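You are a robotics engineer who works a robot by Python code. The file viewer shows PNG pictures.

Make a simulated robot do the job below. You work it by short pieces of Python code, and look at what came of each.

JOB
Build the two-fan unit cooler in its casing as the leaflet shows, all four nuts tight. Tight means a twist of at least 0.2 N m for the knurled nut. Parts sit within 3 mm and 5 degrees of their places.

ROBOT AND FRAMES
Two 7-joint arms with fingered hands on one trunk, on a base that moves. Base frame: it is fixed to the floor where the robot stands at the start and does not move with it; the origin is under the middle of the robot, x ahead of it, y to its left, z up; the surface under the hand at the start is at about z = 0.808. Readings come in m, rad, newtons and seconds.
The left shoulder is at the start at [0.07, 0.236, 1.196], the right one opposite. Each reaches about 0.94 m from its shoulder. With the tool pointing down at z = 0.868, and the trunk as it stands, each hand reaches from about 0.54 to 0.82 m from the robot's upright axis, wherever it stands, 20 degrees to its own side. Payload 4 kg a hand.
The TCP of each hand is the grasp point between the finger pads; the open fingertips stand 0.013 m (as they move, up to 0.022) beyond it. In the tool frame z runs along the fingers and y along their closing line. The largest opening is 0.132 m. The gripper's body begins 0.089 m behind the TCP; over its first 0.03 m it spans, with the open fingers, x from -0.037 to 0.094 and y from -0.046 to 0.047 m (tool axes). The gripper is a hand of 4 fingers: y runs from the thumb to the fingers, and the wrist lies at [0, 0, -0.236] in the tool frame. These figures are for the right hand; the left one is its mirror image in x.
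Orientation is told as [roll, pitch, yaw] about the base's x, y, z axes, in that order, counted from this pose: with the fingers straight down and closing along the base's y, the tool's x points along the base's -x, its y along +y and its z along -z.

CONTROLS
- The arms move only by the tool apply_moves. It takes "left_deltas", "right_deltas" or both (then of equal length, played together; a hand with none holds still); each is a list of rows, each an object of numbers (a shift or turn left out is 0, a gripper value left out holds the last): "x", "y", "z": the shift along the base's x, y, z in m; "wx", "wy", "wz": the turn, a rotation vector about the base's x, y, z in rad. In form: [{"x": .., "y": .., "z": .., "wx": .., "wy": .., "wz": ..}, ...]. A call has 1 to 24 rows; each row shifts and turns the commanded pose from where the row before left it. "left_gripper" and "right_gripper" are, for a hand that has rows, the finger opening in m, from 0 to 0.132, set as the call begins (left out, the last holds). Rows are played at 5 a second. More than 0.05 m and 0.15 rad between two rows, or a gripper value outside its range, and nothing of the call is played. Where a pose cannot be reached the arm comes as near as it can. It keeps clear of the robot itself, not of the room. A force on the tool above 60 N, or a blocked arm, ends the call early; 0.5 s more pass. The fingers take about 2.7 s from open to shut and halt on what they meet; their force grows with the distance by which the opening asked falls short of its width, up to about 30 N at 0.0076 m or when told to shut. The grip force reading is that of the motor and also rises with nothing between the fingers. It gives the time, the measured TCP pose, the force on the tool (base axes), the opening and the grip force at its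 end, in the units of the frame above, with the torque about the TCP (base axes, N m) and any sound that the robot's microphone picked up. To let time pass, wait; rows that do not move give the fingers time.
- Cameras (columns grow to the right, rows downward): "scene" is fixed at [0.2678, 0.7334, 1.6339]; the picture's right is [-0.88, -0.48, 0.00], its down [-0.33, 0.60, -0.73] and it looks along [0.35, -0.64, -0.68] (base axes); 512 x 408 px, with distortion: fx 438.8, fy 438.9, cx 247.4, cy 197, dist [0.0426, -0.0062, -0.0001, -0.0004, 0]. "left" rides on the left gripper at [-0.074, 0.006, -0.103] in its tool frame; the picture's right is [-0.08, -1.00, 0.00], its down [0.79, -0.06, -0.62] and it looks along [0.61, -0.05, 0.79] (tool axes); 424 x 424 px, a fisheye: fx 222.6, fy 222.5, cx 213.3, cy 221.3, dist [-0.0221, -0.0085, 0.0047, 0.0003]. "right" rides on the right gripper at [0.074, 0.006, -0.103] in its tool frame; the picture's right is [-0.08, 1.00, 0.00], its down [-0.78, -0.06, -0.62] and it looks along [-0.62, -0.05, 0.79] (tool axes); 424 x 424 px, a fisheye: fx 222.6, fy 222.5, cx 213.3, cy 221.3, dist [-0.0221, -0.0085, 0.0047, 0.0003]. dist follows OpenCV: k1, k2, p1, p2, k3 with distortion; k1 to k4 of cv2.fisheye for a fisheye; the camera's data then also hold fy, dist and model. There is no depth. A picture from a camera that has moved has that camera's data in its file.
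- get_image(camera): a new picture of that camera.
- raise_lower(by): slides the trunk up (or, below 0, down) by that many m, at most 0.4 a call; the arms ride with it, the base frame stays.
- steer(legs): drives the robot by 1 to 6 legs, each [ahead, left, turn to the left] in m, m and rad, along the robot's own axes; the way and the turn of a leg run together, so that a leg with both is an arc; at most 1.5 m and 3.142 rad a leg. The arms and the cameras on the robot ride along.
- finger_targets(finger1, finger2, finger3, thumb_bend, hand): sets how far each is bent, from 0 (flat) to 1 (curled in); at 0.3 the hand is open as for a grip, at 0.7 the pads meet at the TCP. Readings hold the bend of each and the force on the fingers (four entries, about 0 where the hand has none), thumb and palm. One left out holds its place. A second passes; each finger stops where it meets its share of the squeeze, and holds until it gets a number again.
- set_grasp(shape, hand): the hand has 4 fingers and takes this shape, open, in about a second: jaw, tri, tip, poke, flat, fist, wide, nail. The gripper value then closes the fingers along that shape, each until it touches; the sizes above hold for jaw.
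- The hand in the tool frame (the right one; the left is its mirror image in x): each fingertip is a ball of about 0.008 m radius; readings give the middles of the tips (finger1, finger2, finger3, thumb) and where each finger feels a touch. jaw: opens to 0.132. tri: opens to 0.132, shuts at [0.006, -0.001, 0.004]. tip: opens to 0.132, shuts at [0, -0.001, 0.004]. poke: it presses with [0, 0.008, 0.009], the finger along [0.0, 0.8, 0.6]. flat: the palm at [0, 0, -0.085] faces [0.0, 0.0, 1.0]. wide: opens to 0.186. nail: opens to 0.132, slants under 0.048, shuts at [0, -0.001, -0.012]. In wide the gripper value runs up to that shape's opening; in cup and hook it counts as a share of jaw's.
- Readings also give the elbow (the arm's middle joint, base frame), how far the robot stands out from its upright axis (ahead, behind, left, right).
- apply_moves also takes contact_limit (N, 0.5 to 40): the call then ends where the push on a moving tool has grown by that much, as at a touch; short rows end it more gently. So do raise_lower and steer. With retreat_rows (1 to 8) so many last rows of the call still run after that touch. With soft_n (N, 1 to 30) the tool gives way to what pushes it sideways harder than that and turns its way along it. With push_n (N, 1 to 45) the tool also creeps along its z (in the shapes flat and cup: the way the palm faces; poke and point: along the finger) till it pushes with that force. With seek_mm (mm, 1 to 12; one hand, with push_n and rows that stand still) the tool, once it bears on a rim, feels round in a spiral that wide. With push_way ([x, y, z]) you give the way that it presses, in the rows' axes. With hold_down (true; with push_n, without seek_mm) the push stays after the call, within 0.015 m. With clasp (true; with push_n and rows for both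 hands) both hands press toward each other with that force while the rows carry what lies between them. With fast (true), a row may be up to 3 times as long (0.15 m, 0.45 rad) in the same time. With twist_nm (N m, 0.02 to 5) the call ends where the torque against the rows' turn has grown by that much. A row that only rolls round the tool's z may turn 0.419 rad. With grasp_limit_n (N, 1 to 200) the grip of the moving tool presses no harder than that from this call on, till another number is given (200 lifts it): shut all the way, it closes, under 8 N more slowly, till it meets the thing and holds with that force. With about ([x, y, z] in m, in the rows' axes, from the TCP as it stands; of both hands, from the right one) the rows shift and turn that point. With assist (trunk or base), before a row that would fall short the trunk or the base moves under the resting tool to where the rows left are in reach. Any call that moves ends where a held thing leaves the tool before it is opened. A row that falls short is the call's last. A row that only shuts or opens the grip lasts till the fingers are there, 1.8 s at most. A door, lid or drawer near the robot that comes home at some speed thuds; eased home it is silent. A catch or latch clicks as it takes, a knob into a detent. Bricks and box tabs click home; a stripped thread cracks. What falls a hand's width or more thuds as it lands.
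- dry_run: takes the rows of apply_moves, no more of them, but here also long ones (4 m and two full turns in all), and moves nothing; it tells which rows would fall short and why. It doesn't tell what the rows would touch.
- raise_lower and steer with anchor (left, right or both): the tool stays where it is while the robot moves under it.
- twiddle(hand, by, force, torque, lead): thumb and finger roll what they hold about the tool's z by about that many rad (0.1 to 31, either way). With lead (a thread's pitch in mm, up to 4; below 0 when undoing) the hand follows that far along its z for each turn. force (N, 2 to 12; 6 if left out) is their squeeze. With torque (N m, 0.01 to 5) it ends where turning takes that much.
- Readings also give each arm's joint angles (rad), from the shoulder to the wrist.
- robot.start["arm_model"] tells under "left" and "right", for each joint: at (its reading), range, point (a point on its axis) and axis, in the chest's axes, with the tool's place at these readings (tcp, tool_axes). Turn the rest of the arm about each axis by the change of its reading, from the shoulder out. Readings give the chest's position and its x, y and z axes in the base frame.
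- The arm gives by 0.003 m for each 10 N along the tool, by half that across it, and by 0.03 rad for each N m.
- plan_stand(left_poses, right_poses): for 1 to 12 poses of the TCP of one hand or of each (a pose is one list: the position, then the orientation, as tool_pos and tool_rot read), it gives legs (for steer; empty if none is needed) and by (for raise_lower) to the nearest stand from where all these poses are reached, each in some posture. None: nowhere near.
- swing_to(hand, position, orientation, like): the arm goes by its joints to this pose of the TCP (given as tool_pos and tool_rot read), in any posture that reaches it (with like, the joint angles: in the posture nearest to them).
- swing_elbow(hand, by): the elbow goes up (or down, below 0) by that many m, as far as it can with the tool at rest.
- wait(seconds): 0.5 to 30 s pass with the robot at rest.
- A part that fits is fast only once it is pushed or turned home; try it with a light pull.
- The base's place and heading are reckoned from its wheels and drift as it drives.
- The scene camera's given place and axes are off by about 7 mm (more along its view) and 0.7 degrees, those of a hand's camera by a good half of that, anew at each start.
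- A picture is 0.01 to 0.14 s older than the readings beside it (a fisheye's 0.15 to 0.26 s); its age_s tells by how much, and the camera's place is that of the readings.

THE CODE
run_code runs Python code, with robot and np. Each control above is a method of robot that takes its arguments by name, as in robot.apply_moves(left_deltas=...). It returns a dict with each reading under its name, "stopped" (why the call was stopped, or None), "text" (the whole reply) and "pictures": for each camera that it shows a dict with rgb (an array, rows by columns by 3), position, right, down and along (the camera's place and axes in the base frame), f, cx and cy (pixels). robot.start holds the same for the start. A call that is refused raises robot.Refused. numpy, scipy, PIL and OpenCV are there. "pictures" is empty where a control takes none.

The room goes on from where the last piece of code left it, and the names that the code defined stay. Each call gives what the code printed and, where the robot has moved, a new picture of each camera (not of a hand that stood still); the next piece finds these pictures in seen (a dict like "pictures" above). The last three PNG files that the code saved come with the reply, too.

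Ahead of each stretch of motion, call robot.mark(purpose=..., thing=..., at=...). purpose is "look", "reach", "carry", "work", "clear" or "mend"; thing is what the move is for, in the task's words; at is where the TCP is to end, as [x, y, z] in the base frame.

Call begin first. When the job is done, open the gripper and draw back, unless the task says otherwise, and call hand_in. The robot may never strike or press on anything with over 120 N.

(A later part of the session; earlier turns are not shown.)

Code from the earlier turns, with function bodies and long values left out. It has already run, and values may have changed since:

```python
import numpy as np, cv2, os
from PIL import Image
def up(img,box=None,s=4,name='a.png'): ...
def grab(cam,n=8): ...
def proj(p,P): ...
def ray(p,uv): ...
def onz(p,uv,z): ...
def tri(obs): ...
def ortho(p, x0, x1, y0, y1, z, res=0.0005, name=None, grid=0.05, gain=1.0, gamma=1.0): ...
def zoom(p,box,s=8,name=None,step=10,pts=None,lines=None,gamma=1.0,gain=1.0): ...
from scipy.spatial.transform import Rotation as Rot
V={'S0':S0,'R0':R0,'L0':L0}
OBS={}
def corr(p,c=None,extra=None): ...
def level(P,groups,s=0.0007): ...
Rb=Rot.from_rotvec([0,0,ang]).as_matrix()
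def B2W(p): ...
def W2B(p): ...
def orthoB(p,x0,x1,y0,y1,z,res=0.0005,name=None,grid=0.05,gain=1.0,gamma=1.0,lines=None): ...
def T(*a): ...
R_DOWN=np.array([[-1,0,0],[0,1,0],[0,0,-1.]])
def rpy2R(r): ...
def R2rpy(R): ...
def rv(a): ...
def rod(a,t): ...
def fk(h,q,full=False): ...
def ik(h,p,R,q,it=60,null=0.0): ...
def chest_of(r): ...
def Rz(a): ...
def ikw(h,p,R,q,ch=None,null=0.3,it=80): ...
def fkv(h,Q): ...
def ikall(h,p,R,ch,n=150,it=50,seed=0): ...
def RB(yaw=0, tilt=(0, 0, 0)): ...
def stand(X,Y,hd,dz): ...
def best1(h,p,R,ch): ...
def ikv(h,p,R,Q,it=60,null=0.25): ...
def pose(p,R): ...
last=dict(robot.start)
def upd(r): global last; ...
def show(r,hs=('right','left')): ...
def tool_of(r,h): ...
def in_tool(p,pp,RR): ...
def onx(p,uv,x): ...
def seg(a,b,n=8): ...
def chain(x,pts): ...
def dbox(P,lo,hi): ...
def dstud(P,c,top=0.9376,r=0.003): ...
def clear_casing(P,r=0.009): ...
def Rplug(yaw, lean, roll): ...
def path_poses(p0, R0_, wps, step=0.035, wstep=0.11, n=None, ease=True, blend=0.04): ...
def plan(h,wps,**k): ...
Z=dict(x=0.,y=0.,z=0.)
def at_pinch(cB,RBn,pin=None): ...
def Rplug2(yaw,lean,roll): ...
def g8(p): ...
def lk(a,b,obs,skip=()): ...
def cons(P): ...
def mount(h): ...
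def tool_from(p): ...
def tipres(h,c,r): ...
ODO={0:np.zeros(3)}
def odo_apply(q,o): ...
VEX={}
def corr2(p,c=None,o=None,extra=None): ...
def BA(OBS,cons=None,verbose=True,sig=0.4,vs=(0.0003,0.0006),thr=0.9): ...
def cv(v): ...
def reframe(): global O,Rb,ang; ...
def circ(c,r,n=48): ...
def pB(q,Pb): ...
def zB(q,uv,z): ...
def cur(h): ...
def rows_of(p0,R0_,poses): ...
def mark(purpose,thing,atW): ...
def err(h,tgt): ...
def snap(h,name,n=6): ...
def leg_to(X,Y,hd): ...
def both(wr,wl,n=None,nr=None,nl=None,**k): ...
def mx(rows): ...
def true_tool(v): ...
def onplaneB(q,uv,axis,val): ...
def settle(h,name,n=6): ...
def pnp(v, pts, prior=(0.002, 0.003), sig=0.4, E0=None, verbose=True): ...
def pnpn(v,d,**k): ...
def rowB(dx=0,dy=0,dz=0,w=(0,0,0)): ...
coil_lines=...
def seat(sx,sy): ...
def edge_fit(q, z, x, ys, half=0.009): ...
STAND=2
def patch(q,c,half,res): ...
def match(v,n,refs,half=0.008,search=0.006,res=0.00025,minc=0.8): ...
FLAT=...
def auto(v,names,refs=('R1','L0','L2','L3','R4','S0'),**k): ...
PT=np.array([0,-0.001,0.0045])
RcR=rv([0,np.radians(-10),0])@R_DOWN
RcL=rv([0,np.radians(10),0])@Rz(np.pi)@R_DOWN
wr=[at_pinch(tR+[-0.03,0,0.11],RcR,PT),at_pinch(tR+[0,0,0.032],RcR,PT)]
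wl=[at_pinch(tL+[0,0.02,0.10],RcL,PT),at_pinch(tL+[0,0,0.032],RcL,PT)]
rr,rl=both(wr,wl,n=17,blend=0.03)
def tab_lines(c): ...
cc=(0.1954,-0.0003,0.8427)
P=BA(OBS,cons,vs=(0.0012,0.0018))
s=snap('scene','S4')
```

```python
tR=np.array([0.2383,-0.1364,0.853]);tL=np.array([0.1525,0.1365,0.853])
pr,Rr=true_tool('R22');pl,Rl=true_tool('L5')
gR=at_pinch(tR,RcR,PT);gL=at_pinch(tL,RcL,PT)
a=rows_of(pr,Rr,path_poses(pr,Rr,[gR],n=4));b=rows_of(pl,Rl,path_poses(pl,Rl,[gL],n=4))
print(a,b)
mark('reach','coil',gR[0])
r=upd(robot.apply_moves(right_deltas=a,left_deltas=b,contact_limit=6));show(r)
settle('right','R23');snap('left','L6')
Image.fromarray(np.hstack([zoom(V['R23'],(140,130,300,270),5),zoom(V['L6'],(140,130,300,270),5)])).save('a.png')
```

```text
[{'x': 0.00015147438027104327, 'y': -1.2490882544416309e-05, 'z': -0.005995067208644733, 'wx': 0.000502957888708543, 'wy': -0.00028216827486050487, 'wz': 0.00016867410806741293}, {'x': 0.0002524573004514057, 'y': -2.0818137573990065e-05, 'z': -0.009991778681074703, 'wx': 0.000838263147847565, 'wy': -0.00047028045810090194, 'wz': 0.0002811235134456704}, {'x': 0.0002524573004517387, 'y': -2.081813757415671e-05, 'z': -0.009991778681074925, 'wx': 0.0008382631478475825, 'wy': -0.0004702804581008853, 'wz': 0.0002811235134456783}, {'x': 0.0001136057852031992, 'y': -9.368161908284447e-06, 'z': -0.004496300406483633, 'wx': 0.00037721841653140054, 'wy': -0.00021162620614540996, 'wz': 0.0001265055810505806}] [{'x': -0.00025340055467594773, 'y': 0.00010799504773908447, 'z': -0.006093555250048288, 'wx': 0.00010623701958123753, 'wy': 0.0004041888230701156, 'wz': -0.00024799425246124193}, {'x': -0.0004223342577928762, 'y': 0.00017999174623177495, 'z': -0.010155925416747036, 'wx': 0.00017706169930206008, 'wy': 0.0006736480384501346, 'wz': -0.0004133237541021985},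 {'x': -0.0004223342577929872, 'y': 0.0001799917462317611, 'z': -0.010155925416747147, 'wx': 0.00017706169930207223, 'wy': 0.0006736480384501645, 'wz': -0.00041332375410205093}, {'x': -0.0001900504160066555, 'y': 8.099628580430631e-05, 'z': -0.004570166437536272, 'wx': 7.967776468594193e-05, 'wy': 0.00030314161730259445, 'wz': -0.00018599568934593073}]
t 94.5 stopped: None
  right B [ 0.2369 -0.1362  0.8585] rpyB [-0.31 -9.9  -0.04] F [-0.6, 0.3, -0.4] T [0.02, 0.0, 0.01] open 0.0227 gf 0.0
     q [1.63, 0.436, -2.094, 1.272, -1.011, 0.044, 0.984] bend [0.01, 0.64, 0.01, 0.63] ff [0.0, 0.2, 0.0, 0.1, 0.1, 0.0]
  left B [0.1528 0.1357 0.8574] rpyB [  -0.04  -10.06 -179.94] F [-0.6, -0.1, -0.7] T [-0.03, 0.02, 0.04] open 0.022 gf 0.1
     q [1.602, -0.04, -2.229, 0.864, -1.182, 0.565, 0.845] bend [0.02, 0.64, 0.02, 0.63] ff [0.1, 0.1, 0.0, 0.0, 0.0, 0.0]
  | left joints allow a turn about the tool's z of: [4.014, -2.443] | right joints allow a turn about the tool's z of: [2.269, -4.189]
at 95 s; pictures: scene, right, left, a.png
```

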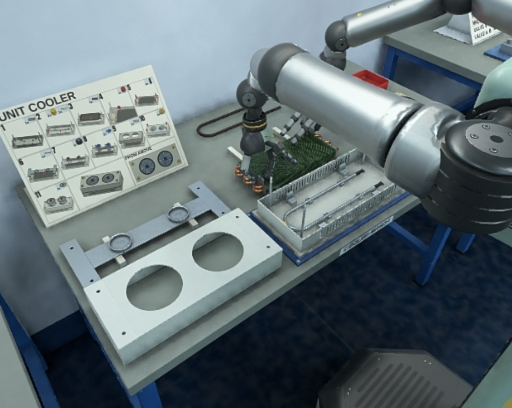

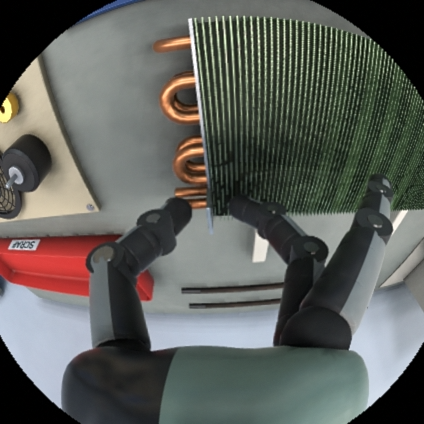

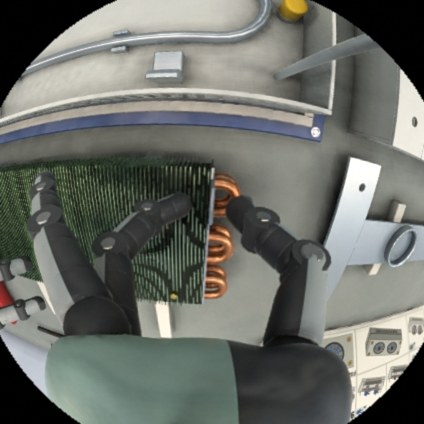

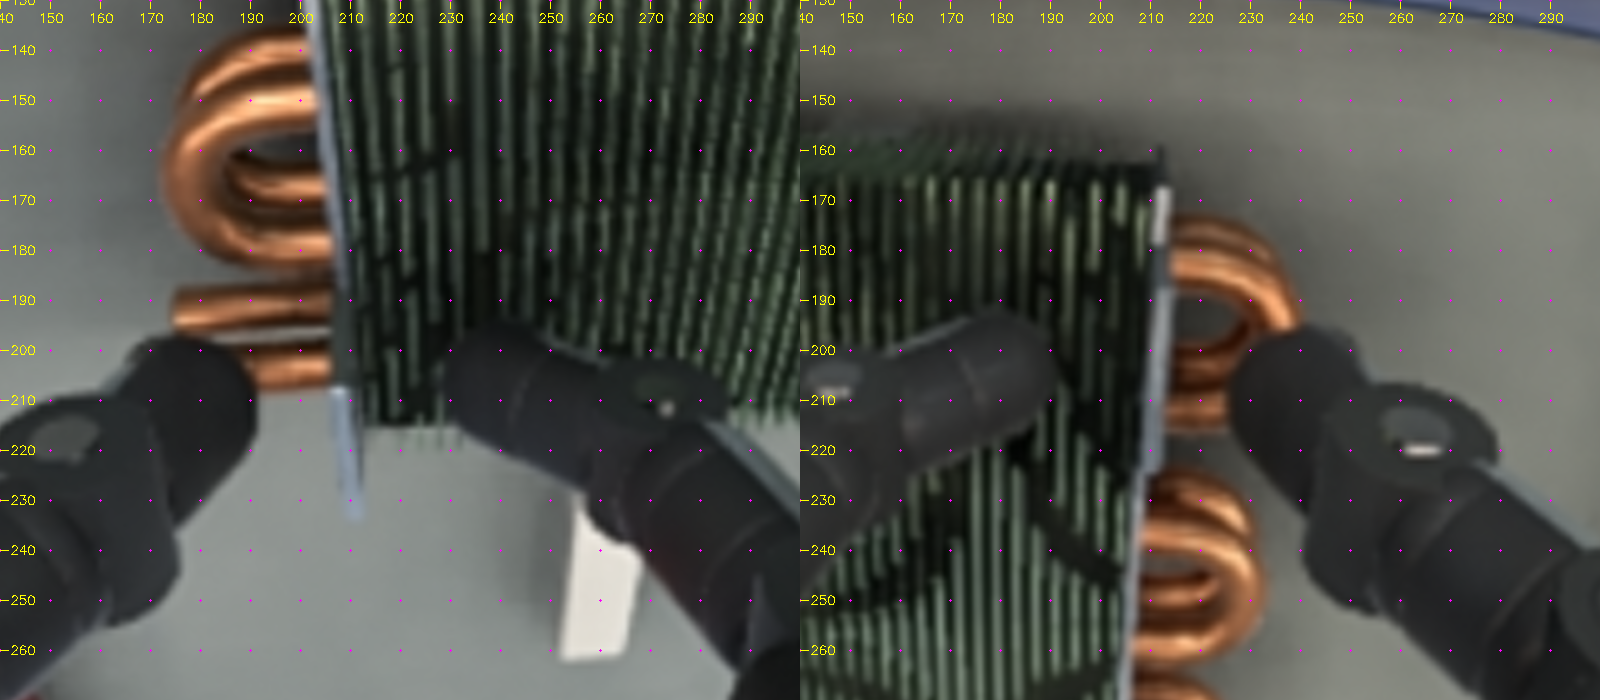

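```python
ims=[]
for v,vv in(('R23','R22'),('L6','L5')):
    VEX[v]=VEX[vv].copy();q=cv(v);p,R=true_tool(v)
    print(v,W2B(p+R@PT),V[v]['tips'])
    tabs=[np.array([[0.2295,-0.1363,0.8415],[0.2295,-0.1363,0.8605],[0.2533,-0.1363,0.8605],[0.2533,-0.1363,0.8415]]),np.array([[0.1373,0.1365,0.8415],[0.1373,0.1365,0.8605],[0.1618,0.1365,0.8605],[0.1618,0.1365,0.8415]])]
    t=tabs[0] if v[0]=='R' else tabs[1]
    ims.append(zoom(V[v],(170,160,260,250),9,pts=np.vstack([pB(q,t),proj(q,(p+R@PT)[None])]),gamma=0.7))
Image.fromarray(np.hstack(ims)).save('a.png')
```

```text
R23 [ 0.2377 -0.1376  0.8546] [[0.0235, 0.1022, -0.0124], [0.0003, 0.0184, 0.0051], [-0.0231, 0.1027, -0.0128], [-0.0003, -0.0207, 0.0028]]
L6 [0.1532 0.1365 0.8538] [[-0.0227, 0.1021, -0.012], [0.0004, 0.0194, 0.005], [0.0229, 0.1013, -0.0121], [0.0002, -0.0205, 0.0031]]
at 95 s; pictures: a.png
```

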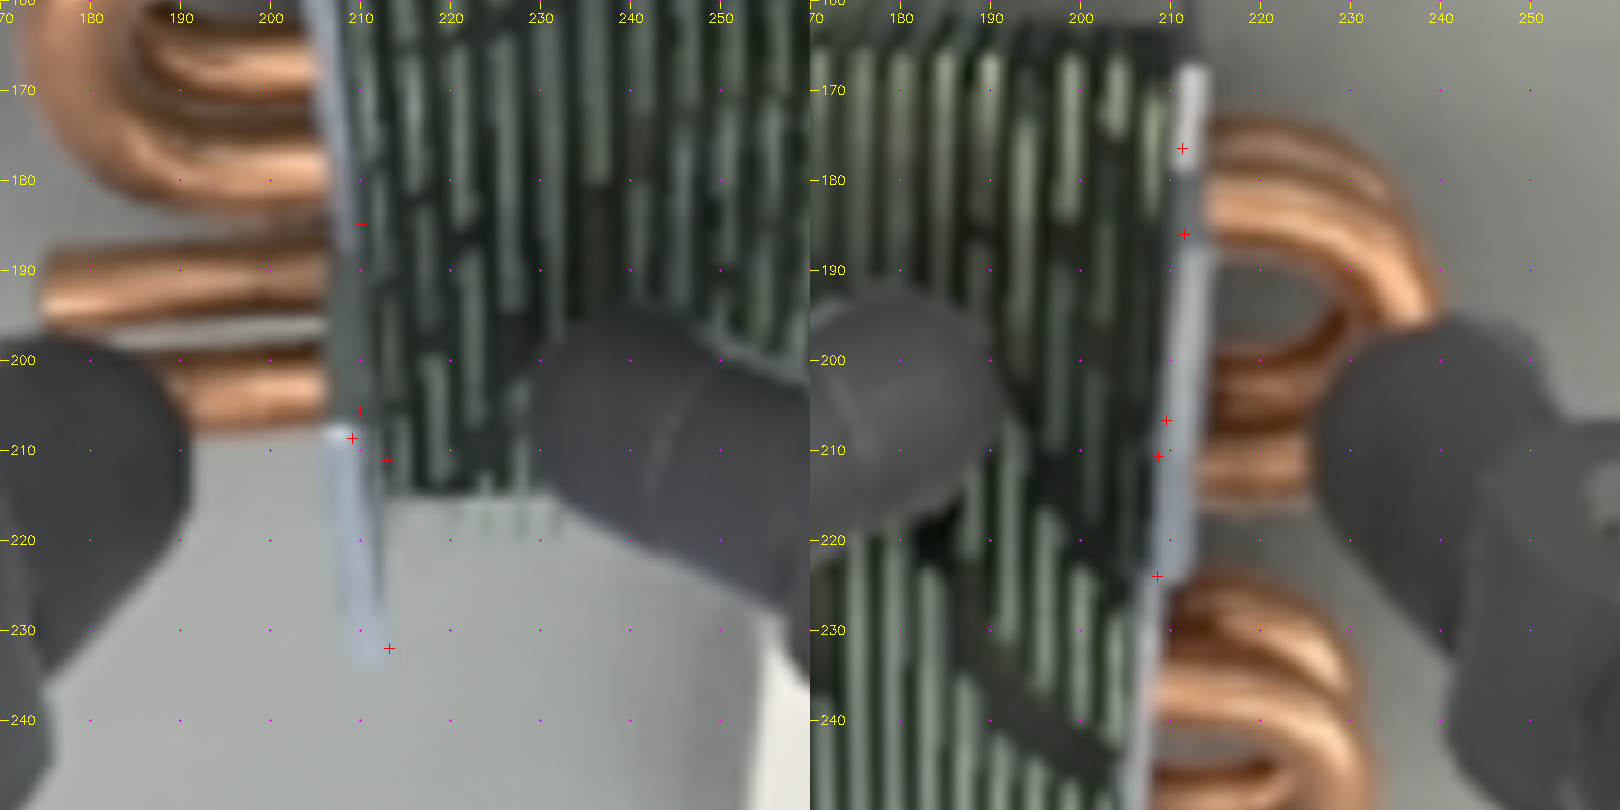

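```python
mark('reach','coil',gR[0])
r=upd(robot.apply_moves(right_deltas=[rowB(0,0,-0.0013),Z,Z,Z,Z],left_deltas=[rowB(0,0,-0.0007),Z,Z,Z,Z],right_gripper=0.0,left_gripper=0.0,grasp_limit_n=200));show(r)
snap('right','R24');snap('left','L7')
print(last['right_fingertips'],last['left_fingertips'])
print(r['text'])
Image.fromarray(np.hstack([zoom(V['R24'],(140,130,300,270),5,gamma=0.7),zoom(V['L7'],(140,130,300,270),5,gamma=0.7)])).save('a.png')
```

```text
t 96.5 stopped: None
  right B [ 0.237  -0.135   0.8569] rpyB [-0.15 -9.92 -0.01] F [0.2, 0.9, 1.4] T [0.01, 0.01, -0.02] open 0.0 gf 30.0
     q [1.628, 0.435, -2.093, 1.271, -1.007, 0.044, 0.983] bend [0.04, 0.71, 0.04, 0.69] ff [0.0, 15.1, 0.0, 0.0, 12.9, 0.1]
  left B [0.1516 0.1361 0.8579] rpyB [  -0.18   -9.99 -179.9 ] F [0.9, 1.2, -0.6] T [-0.01, -0.01, -0.01] open 0.001 gf 16.6
     q [1.6, -0.04, -2.231, 0.862, -1.18, 0.565, 0.845] bend [0.02, 0.71, 0.02, 0.69] ff [0.1, 7.0, 0.0, 0.0, 7.9, 0.1]
  | left_mean force: [-0.22, -0.16, 1.33] | left_touch: [-, [-0.0004, 0.0, 0.0045], -, [0.0002, -0.003, 0.0032]] | right_mean force: [0.28, 0.42, 1.72] | right_touch: [-, [-0.0005, -0.0002, 0.0055], -, [-0.0009, -0.002, 0.0027]] | left joints allow a turn about the tool's z of: [4.014, -2.443] | right joints allow a turn about the tool's z of: [2.269, -4.189]
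[[0.0233, 0.1002, -0.0104], [0.0006, 0.0058, 0.0036], [-0.0229, 0.1005, -0.011], [-0.0001, -0.0095, 0.0027]] [[-0.023, 0.1027, -0.0112], [-0.0008, 0.0053, 0.0039], [0.0231, 0.1013, -0.0105], [-0.0004, -0.0102, 0.0026]]
time: 96.5
left_tool_pos: [0.6779, -0.0852, 0.8574]
left_tool_rot: [0.0, -0.173, 2.719]
left_ft_force: [0.9, 1.2, -0.6]
left_mean force: [-0.22, -0.16, 1.33]
left_torque: [-0.01, -0.01, -0.01]
left_opening: 0.001
left_gripper_force: 16.6
left_shape: tip
left_bend: [0.02, 0.71, 0.02, 0.69]
left_finger forces: [0.1, 7.0, 0.0, 0.0, 7.9, 0.1]
left_fingertips: [[-0.023, 0.1027, -0.0112], [-0.0008, 0.0053, 0.0039], [0.0231, 0.1013, -0.0105], [-0.0004, -0.0102, 0.0026]]
left_touch: [-, [-0.0004, 0.0, 0.0045], -, [0.0002, -0.003, 0.0032]]
left_joint angles: [1.6, -0.04, -2.231, 0.862, -1.18, 0.565, 0.845]
left_elbow: [0.5373, 0.1001, 1.2747]
right_tool_pos: [0.6449, -0.3653, 0.8564]
right_tool_rot: [-0.003, -0.173, -0.423]
right_ft_force: [0.2, 0.9, 1.4]
right_mean force: [0.28, 0.42, 1.72]
right_torque: [0.01, 0.01, -0.02]
right_opening: 0.0
right_gripper_force: 30.0
right_shape: tip
right_bend: [0.04, 0.71, 0.04, 0.69]
right_finger forces: [0.0, 15.1, 0.0, 0.0, 12.9, 0.1]
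right_fingertips: [[0.0233, 0.1002, -0.0104], [0.0006, 0.0058, 0.0036], [-0.0229, 0.1005, -0.011], [-0.0001, -0.0095, 0.0027]]
right_touch: [-, [-0.0005, -0.0002, 0.0055], -, [-0.0009, -0.002, 0.0027]]
right_joint angles: [1.628, 0.435, -2.093, 1.271, -1.007, 0.044, 0.983]
right_elbow: [0.346, -0.4201, 1.2889]
left joints allow a turn about the tool's z of: [4.014, -2.443]
right joints allow a turn about the tool's z of: [2.269, -4.189]
trunk travel left (down, up): [-0.764, 0.176]
robot x, y, heading: [0.0831, 0.0406, -0.315]
stands out: [0.707, 0.288, 0.302, 0.443]
chest position: [0.0857, 0.0407, 1.2825]
chest axes: [[0.9498, -0.3129, -0.0046], [0.3129, 0.9498, 0.0007], [0.0041, -0.0021, 1.0]]
at 97 s; pictures: scene, right, left, a.png
```

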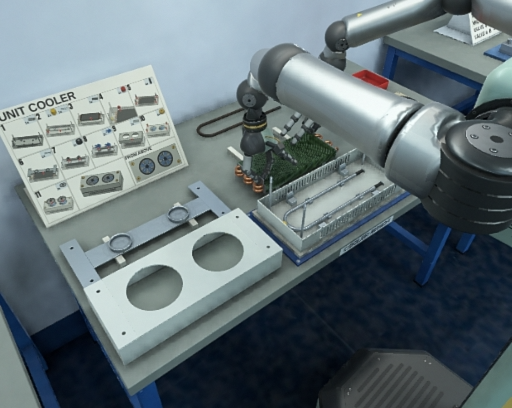

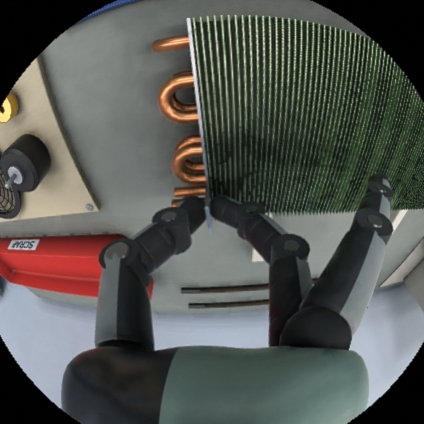

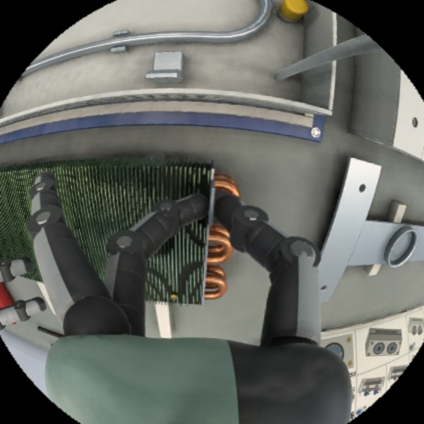

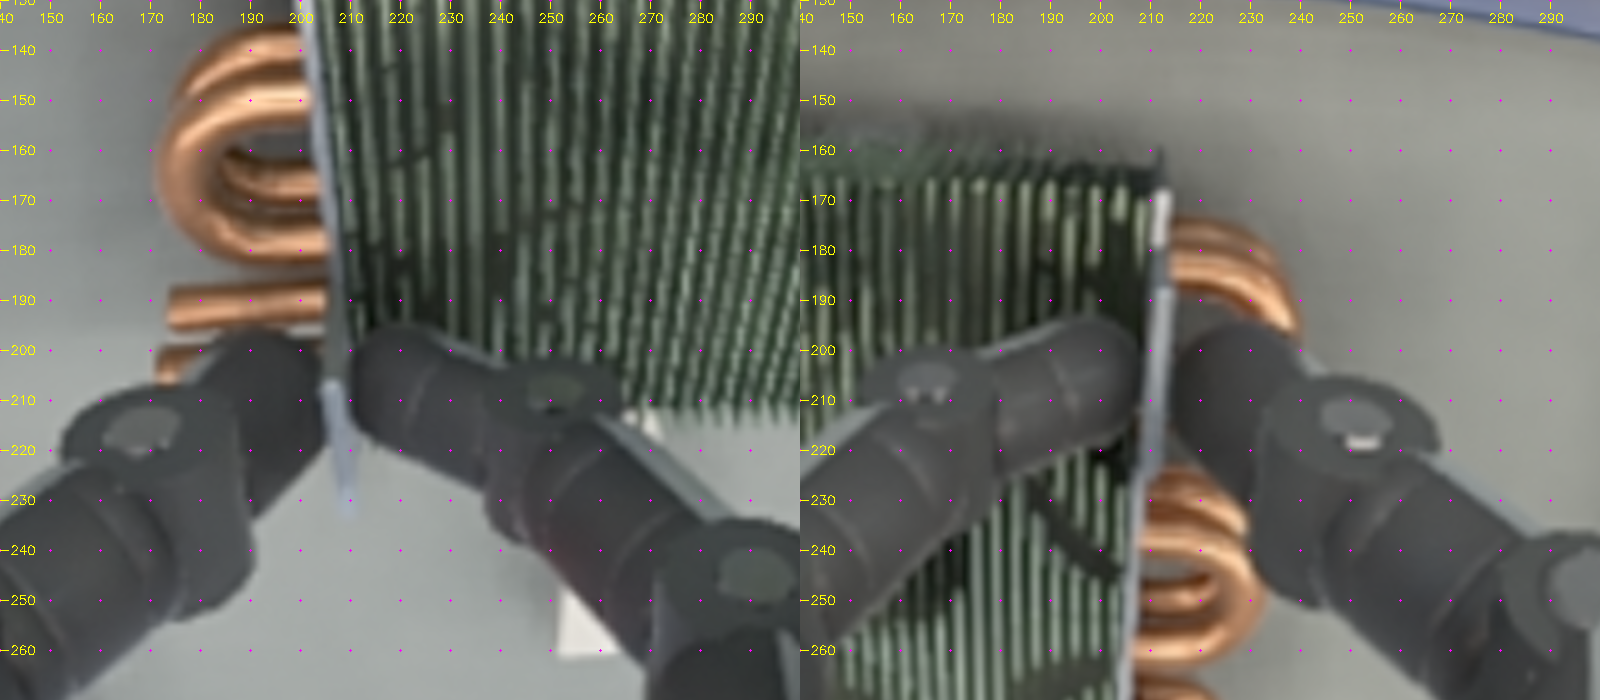

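```python
mark('carry','coil',B2W(np.array([0.043,-0.1364,0.868])))
rows=[rowB(0,0,0.004),rowB(0,0,0.007),rowB(0,0,0.009),Z,Z]
r=upd(robot.apply_moves(right_deltas=rows,left_deltas=rows));show(r)
snap('right','R25');snap('left','L8')
print(last['right_fingertips'],last['left_fingertips'])
Image.fromarray(np.hstack([zoom(V['R25'],(140,130,300,270),5,gamma=0.7),zoom(V['L8'],(140,130,300,270),5,gamma=0.7)])).save('a.png')
```

```text
t 98.0 stopped: None
  right B [ 0.237  -0.1352  0.8765] rpyB [-0.12 -9.89  0.01] F [0.3, 0.8, -1.5] T [0.1, 0.0, 0.0] open 0.0003 gf 30.2
     q [1.662, 0.45, -2.077, 1.299, -1.042, 0.051, 0.99] bend [0.23, 0.72, 0.26, 0.69] ff [0.7, 26.2, 0.0, 0.0, 25.4, 0.1]
  left B [0.1522 0.1361 0.879 ] rpyB [  -0.09  -10.   -179.95] F [0.1, -0.6, -2.7] T [-0.03, 0.05, 0.03] open 0.0009 gf 30.0
     q [1.641, -0.017, -2.204, 0.909, -1.206, 0.562, 0.85] bend [0.23, 0.72, 0.22, 0.7] ff [0.1, 25.9, 0.0, 0.0, 25.2, 0.1]
  | left_mean force: [-0.02, -1.3, -2.12] | left_touch: [-, [-0.0005, 0.0006, 0.0053], -, [0.0001, -0.0019, 0.0016]] | right_mean force: [0.15, 0.7, -1.88] | right_touch: [[0.024, 0.0809, 0.0102], [-0.0001, -0.0002, 0.0038], -, [0.0002, -0.0025, 0.002]] | left joints allow a turn about the tool's z of: [4.189, -2.269] | right joints allow a turn about the tool's z of: [2.269, -4.189]
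[[0.023, 0.0812, 0.0029], [0.0006, 0.0058, 0.0036], [-0.0234, 0.0782, 0.0034], [0.0001, -0.0089, 0.002]] [[-0.0231, 0.0814, 0.0019], [-0.0008, 0.0053, 0.0039], [0.0229, 0.0825, 0.0024], [-0.0007, -0.0077, 0.0017]]
at 98 s; pictures: scene, right, left, a.png
```

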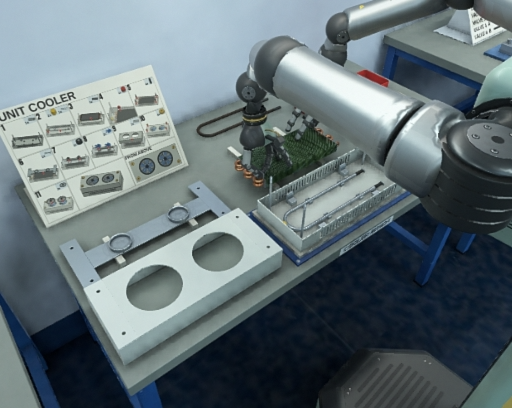

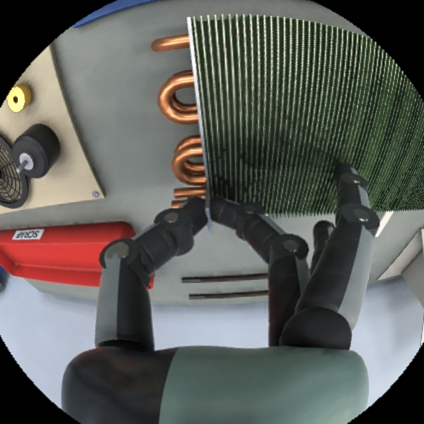

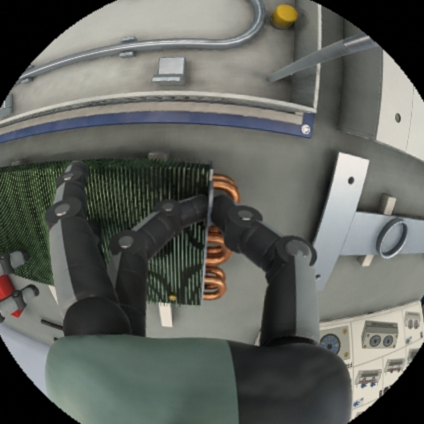

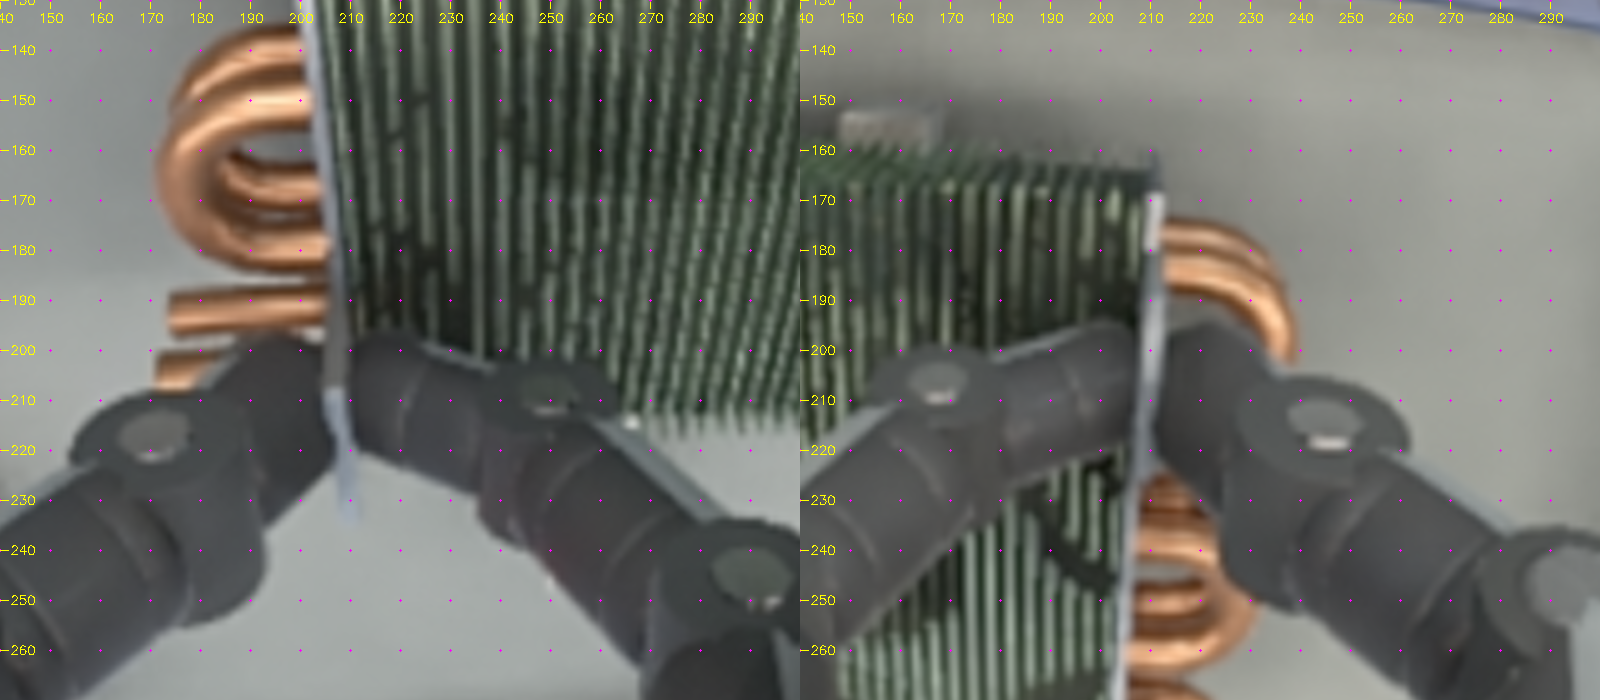

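```python
r=robot.get_image(camera='right');print(r['text'])
```

```text
taken
at 98 s; pictures: none, as the robot has not moved
```

```python
p0=np.zeros(3);I=np.eye(3)
def relB(wps,**k):
    # rows for a pure shift along waypoints given as offsets in the bench frame
    return rows_of(p0,I,path_poses(p0,I,[(Rb@np.asarray(w,float),I) for w in wps],**k))
rows=relB([(0,0,0.062),(-0.1954,0,0.066),(-0.1954,0,0.020)],step=0.024,blend=0.02)
print(mx(rows));print(np.cumsum([[ (Rb.T@Rz(ODO[STAND][2])@np.array([q['x'],q['y'],q['z']]))[k] for k in range(3)] for q in rows],0).round(3))
print(robot.dry_run(right_deltas=rows,left_deltas=rows)['text'])
```

```text
(15, np.float64(0.0219), np.float64(0.0))
[[ 0.     0.     0.013]
 [ 0.     0.     0.035]
 [-0.003  0.     0.054]
 [-0.017  0.     0.062]
 [-0.039  0.     0.063]
 [-0.061 -0.     0.063]
 [-0.083  0.     0.064]
 [-0.104  0.     0.064]
 [-0.126  0.     0.065]
 [-0.148  0.     0.065]
 [-0.17   0.     0.065]
 [-0.188  0.     0.062]
 [-0.195 -0.     0.047]
 [-0.195 -0.     0.03 ]
 [-0.195 -0.     0.02 ]]
every row is in reach
left fingertips at the last pose, as now bent (base frame): [[0.444, -0.069, 0.899], [0.496, -0.008, 0.893], [0.485, -0.088, 0.891], [0.502, 0.003, 0.895]]
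right fingertips at the last pose, as now bent (base frame): [[0.478, -0.203, 0.89], [0.468, -0.282, 0.893], [0.519, -0.224, 0.897], [0.462, -0.294, 0.895]]
at 98 s; pictures: scene
```

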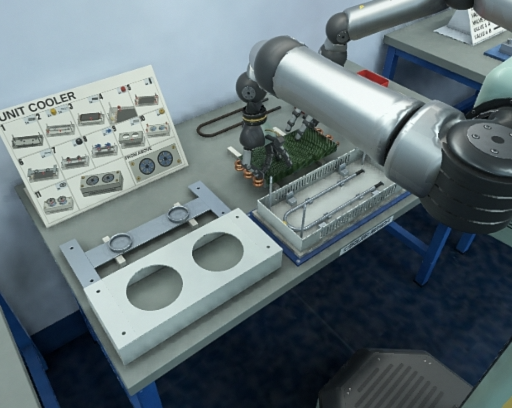

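```python
r=upd(robot.apply_moves(right_deltas=rows,left_deltas=rows));show(r)
r=upd(robot.wait(seconds=0.5));show(r)
snap('right','R26');snap('left','L9');snap('scene','S5')
print(last['right_fingertips'],last['left_fingertips'])
Image.fromarray(np.hstack([zoom(V['R26'],(0,0,424,424),2.2,step=0,gamma=0.8),zoom(V['L9'],(0,0,424,424),2.2,step=0,gamma=0.8)])).save('a.png')
zoom(V['S5'],(240,120,420,280),7,'b.png',step=20)
```

```text
t 101.5 stopped: None
  right B [ 0.0414 -0.1368  0.8947] rpyB [ 0.01 -9.87  0.03] F [0.2, 2.3, -1.8] T [0.19, -0.05, 0.02] open 0.0003 gf 29.8
     q [1.754, 0.698, -2.068, 2.11, -1.154, -0.244, 1.464] bend [0.24, 0.72, 0.26, 0.69] ff [1.1, 27.1, 0.0, 0.1, 25.0, 0.1]
  left B [-0.0462  0.1359  0.8979] rpyB [   0.06  -10.3  -179.93] F [0.8, -2.4, -2.9] T [-0.1, 0.01, 0.02] open 0.0008 gf 30.1
     q [1.756, 0.36, -2.051, 1.929, -1.148, 0.195, 1.424] bend [0.26, 0.72, 0.25, 0.7] ff [0.0, 26.9, 0.9, 0.0, 24.8, 0.1]
  | left_touch: [-, [-0.0002, 0.0014, 0.0037], [0.0235, 0.08, 0.0102], [-0.0005, -0.0017, 0.0017]] | right_touch: [[0.0235, 0.0797, 0.0095], [0.0006, -0.0002, 0.0037], -, [-0.0001, -0.0021, 0.0015]] | left joints allow a turn about the tool's z of: [4.538, -1.571] | right joints allow a turn about the tool's z of: [1.571, -4.538]
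t 102.0 stopped: None
  right B [ 0.0415 -0.1368  0.8948] rpyB [ 0.02 -9.86  0.04] F [0.2, 2.1, -2.5] T [0.15, -0.05, 0.05] open 0.0003 gf 30.3
     q [1.754, 0.698, -2.068, 2.112, -1.154, -0.244, 1.464] bend [0.24, 0.72, 0.26, 0.69] ff [1.1, 27.2, 0.1, 0.0, 24.9, 0.0]
  left B [-0.0462  0.1359  0.8981] rpyB [   0.06  -10.3  -179.93] F [-1.1, -2.3, -2.5] T [-0.13, 0.05, 0.03] open 0.0008 gf 30.1
     q [1.758, 0.361, -2.051, 1.929, -1.15, 0.195, 1.424] bend [0.26, 0.72, 0.25, 0.7] ff [0.0, 27.0, 0.9, 0.0, 24.7, 0.0]
  | left_mean force: [-0.34, -2.79, -2.21] | left_touch: [-, [0.0002, 0.001, 0.004], [0.0234, 0.0803, 0.01], [0.0005, -0.0029, 0.0019]] | right_mean force: [-0.31, 2.49, -1.55] | right_touch: [[0.0245, 0.0803, 0.0102], [-0.0007, 0.0001, 0.0036], -, [0.0006, -0.002, 0.002]]
[[0.0235, 0.0801, 0.0034], [0.0006, 0.0058, 0.0036], [-0.0232, 0.0777, 0.0035], [-0.0007, -0.0078, 0.0018]] [[-0.0223, 0.0778, 0.0045], [-0.0008, 0.0053, 0.0039], [0.0225, 0.0798, 0.0032], [-0.0007, -0.0077, 0.0017]]
at 102 s; pictures: scene, right, left, a.png, b.png
```

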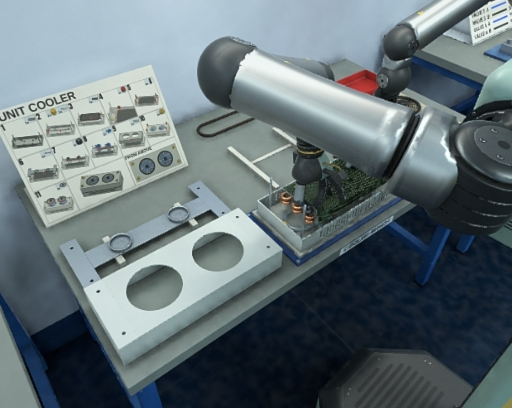

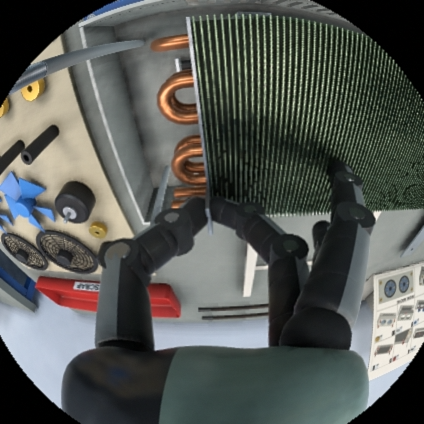

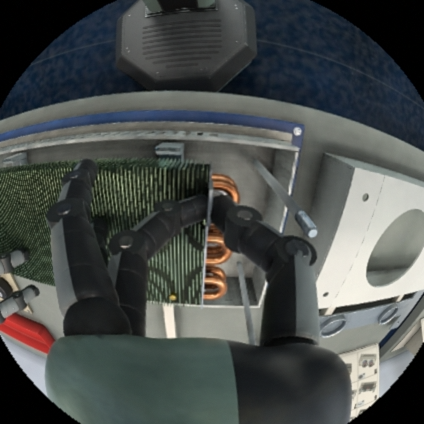

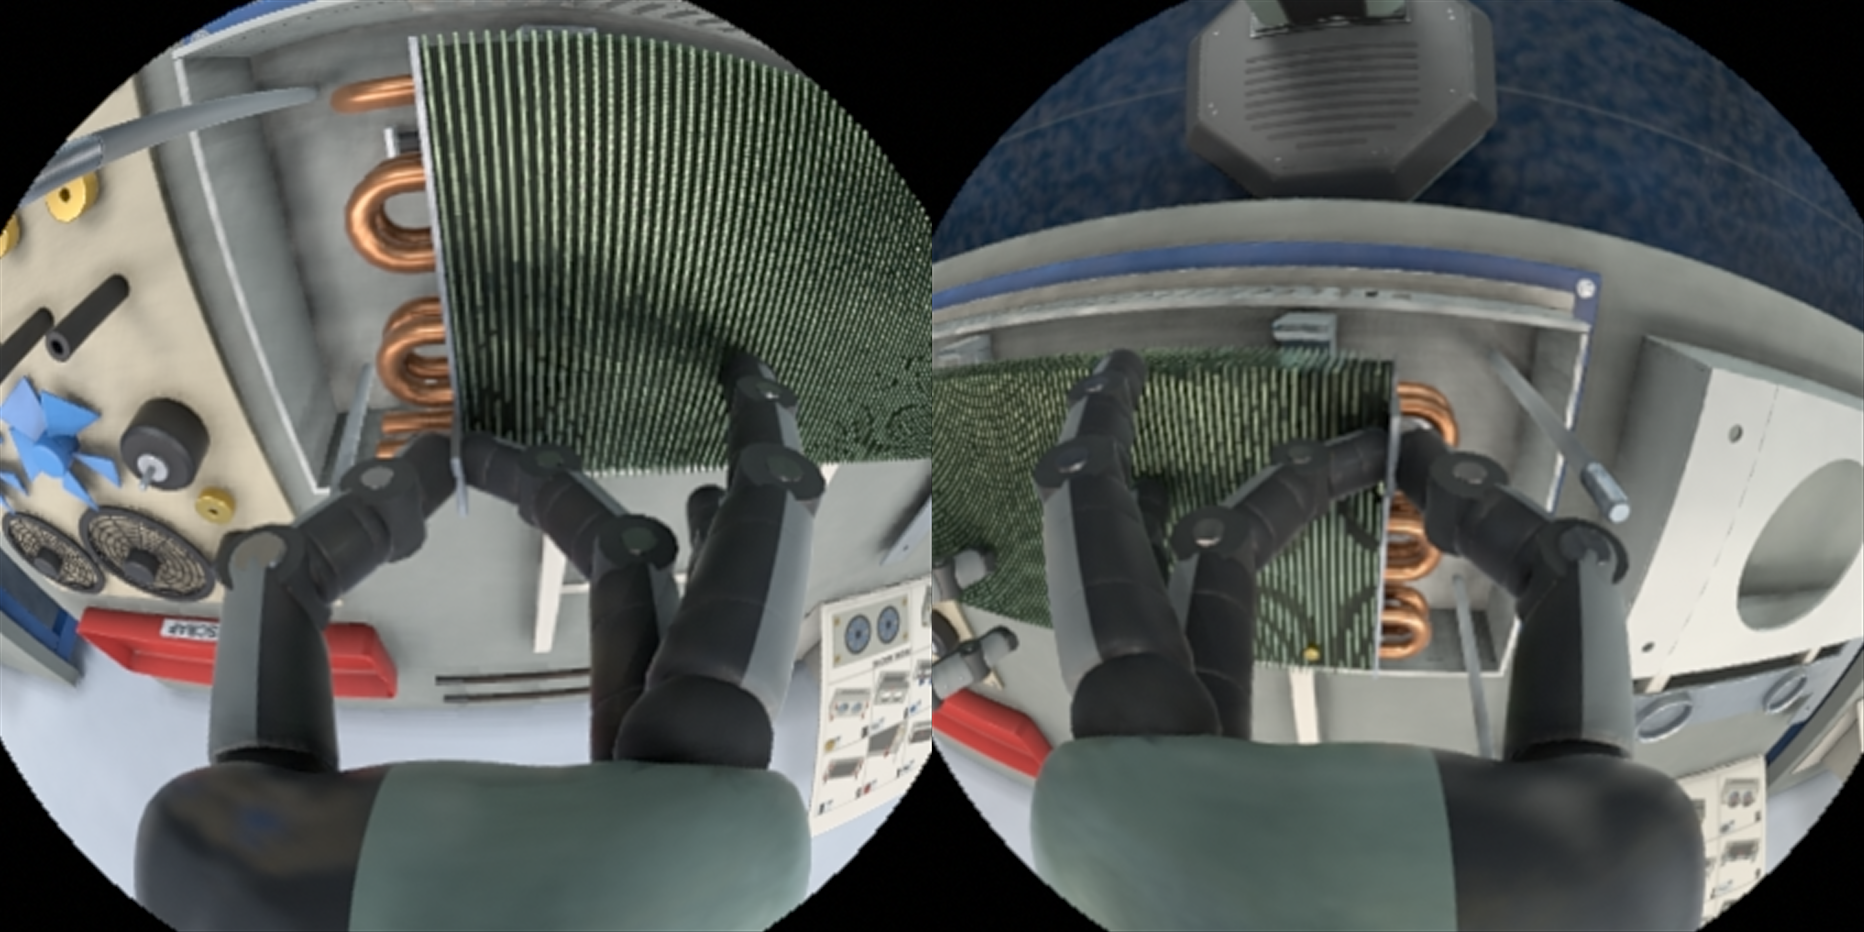

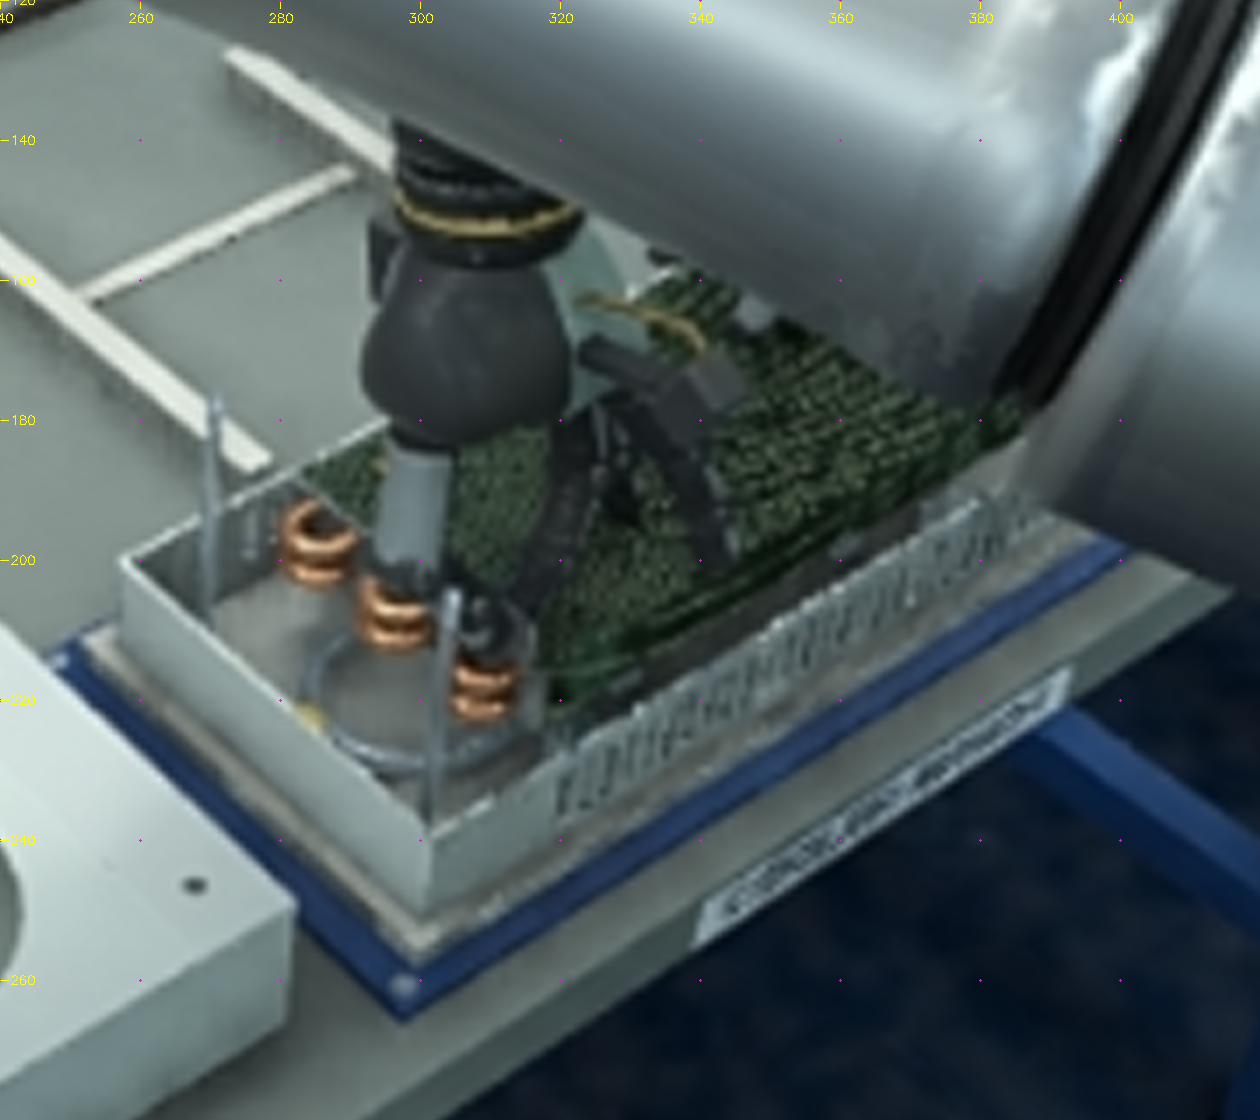

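```python
print({k:W2B(v).round(4).tolist() for k,v in P.items()})
print(FLAT)
for v in('R26','L9'):
    o=auto(v,FLAT);print(v,o)
```

```text
{'bdBL': [0.2676, -0.2586, 0.8081], 'bdBR': [0.2673, -0.6036, 0.8085], 'bdFL': [-0.097, -0.2582, 0.8083], 'bdFR': [-0.0972, -0.602, 0.808], 'bhBL': [0.2561, 0.6302, 0.8191], 'bhBR': [0.2557, 0.2725, 0.8193], 'bhFL': [0.1355, 0.6302, 0.8191], 'bhFR': [0.1356, 0.2729, 0.8191], 'bsBL': [0.0977, 0.2177, 0.8082], 'bsBR': [0.0976, -0.218, 0.8076], 'bsFL': [-0.0977, 0.2181, 0.808], 'bsFR': [-0.0976, -0.2178, 0.8076], 'ccBL': [0.0899, 0.657, 0.863], 'ccBR': [0.0902, 0.2552, 0.8622], 'ccFR': [-0.0805, 0.2552, 0.8624], 'chBL': [0.065, 0.6345, 0.8624], 'chBR': [0.0655, 0.2775, 0.8628], 'chFR': [-0.0554, 0.2776, 0.8626], 'coBL': [0.2599, 0.1358, 0.841], 'coBR': [0.2578, -0.1363, 0.8406], 'coFL': [0.13, 0.1361, 0.8418], 'coFR': [0.1296, -0.1361, 0.8418], 'drain': [-0.0001, 0.1842, 0.8179], 'f1': [0.0742, -0.3958, 0.8298], 'f2': [0.0741, -0.515, 0.8294], 'g1': [0.2002, -0.4008, 0.8255], 'g2': [0.1994, -0.5352, 0.826], 'hold': [-0.064, -0.5383, 0.814], 'htB': [0.3557, -0.1518, 0.8211], 'htF': [0.2862, -0.1523, 0.8207], 'm1': [0.0829, -0.2987, 0.8378], 'm2': [0.1955, -0.2955, 0.8377], 'n1': [-0.0599, -0.29, 0.82], 'n2': [-0.0629, -0.3491, 0.8201], 'n3': [-0.0504, -0.4672, 0.8201], 'n4': [0.1388, -0.2937, 0.8201], 'red': [-0.0228, -0.5341, 0.826], 's1': [-0.005, -0.2906, 0.8575], 's2': [-0.0051, -0.3505, 0.8573], 's3': [-0.0051, -0.4105, 0.8573], 's4': [-0.0051, -0.4702, 0.8574], 'sBLil': [0.0507, 0.1099, 0.8244], 'sBLir': [0.0504, 0.0909, 0.8243], 'sBLol': [0.0657, 0.1095, 0.8245], 'sBLor': [0.0658, 0.0907, 0.8248], 'sFLil': [-0.0512, 0.1099, 0.8242], 'sFLir': [-0.051, 0.0912, 0.824], 'sFLol': [-0.0667, 0.11, 0.8243], 'sFLor': [-0.0662, 0.0906,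 0.8242], 'stBL': [0.0601, 0.1785, 0.9447], 'stBR': [0.0604, -0.1789, 0.9447], 'stFL': [-0.0603, 0.1788, 0.9444], 'stFR': [-0.0603, -0.1787, 0.9443], 'stopB': [0.0348, -0.1527, 0.8172], 'stopF': [-0.0353, -0.1528, 0.8173], 'tLb': [0.1618, 0.1365, 0.8607], 'tLf': [0.1373, 0.1365, 0.8603], 'tRb': [0.2533, -0.1365, 0.8604], 'tRf': [0.2295, -0.1359, 0.8606], 'valve': [0.2408, 0.1103, 0.8484], 'wBL': [0.084, 0.2002, 0.8603], 'wBR': [0.0846, -0.2, 0.8603], 'wFL': [-0.0847, 0.2006, 0.8605], 'wFR': [-0.0838, -0.1997, 0.8601], 'yel': [-0.0647, -0.5396, 0.8309]}
['bsFL', 'bsFR', 'bsBL', 'bsBR', 'bdFL', 'bdFR', 'bdBL', 'bdBR', 'bhFR', 'bhBR', 'bhFL', 'bhBL', 'chBR', 'chFR', 'chBL', 'n1', 'n2', 'n3', 'n4', 'm1', 'm2', 'stopB', 'stopF', 's1', 's2']
R26 {'bhBR': (np.float64(411.3771565795565), np.float64(248.94985986657508)), 'n4': (np.float64(97.25591862658365), np.float64(232.52573165997228)), 'm1': (np.float64(68.52931380475857), np.float64(211.96420969804785))}
L9 {'bsFL': (np.float64(297.7241195762351), np.float64(131.04639490972625)), 'bdBL': (np.float64(28.564111673580555), np.float64(310.9837124786746)), 'chBR': (np.float64(325.2720906101067), np.float64(294.0258752453867)), 'chFR': (np.float64(365.5832607234965), np.float64(197.22247092672703))}
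at 102 s; pictures: none, as the robot has not moved
```

```python
def overlay(v,box,s,name=None,names=None,gamma=0.8,lines=None,step=10):
    q=cv(v);im=zoom(V[v],box,s,step=step,gamma=gamma,lines=lines)
    for n in (names or P):
        d=P[n]-q['position']
        if d@q['along']<=0.005: continue
        u=proj(q,P[n])[0]
        if box[0]<u[0]<box[2] and box[1]<u[1]<box[3]:
            c=(int(round((u[0]-box[0])*s)),int(round((u[1]-box[1])*s)))
            cv2.drawMarker(im,c,(255,0,0),cv2.MARKER_CROSS,11,1);cv2.putText(im,n,(c[0]+6,c[1]-6),0,0.4,(255,80,80),1)
    if name: Image.fromarray(im).save(name)
    return im
for v in('R26','L9'): VEX[v]=np.zeros(6)
overlay('R26',(0,0,220,260),6,'a.png')
overlay('L9',(130,110,410,340),6,'b.png')
```

```text
at 102 s; pictures: a.png, b.png
```

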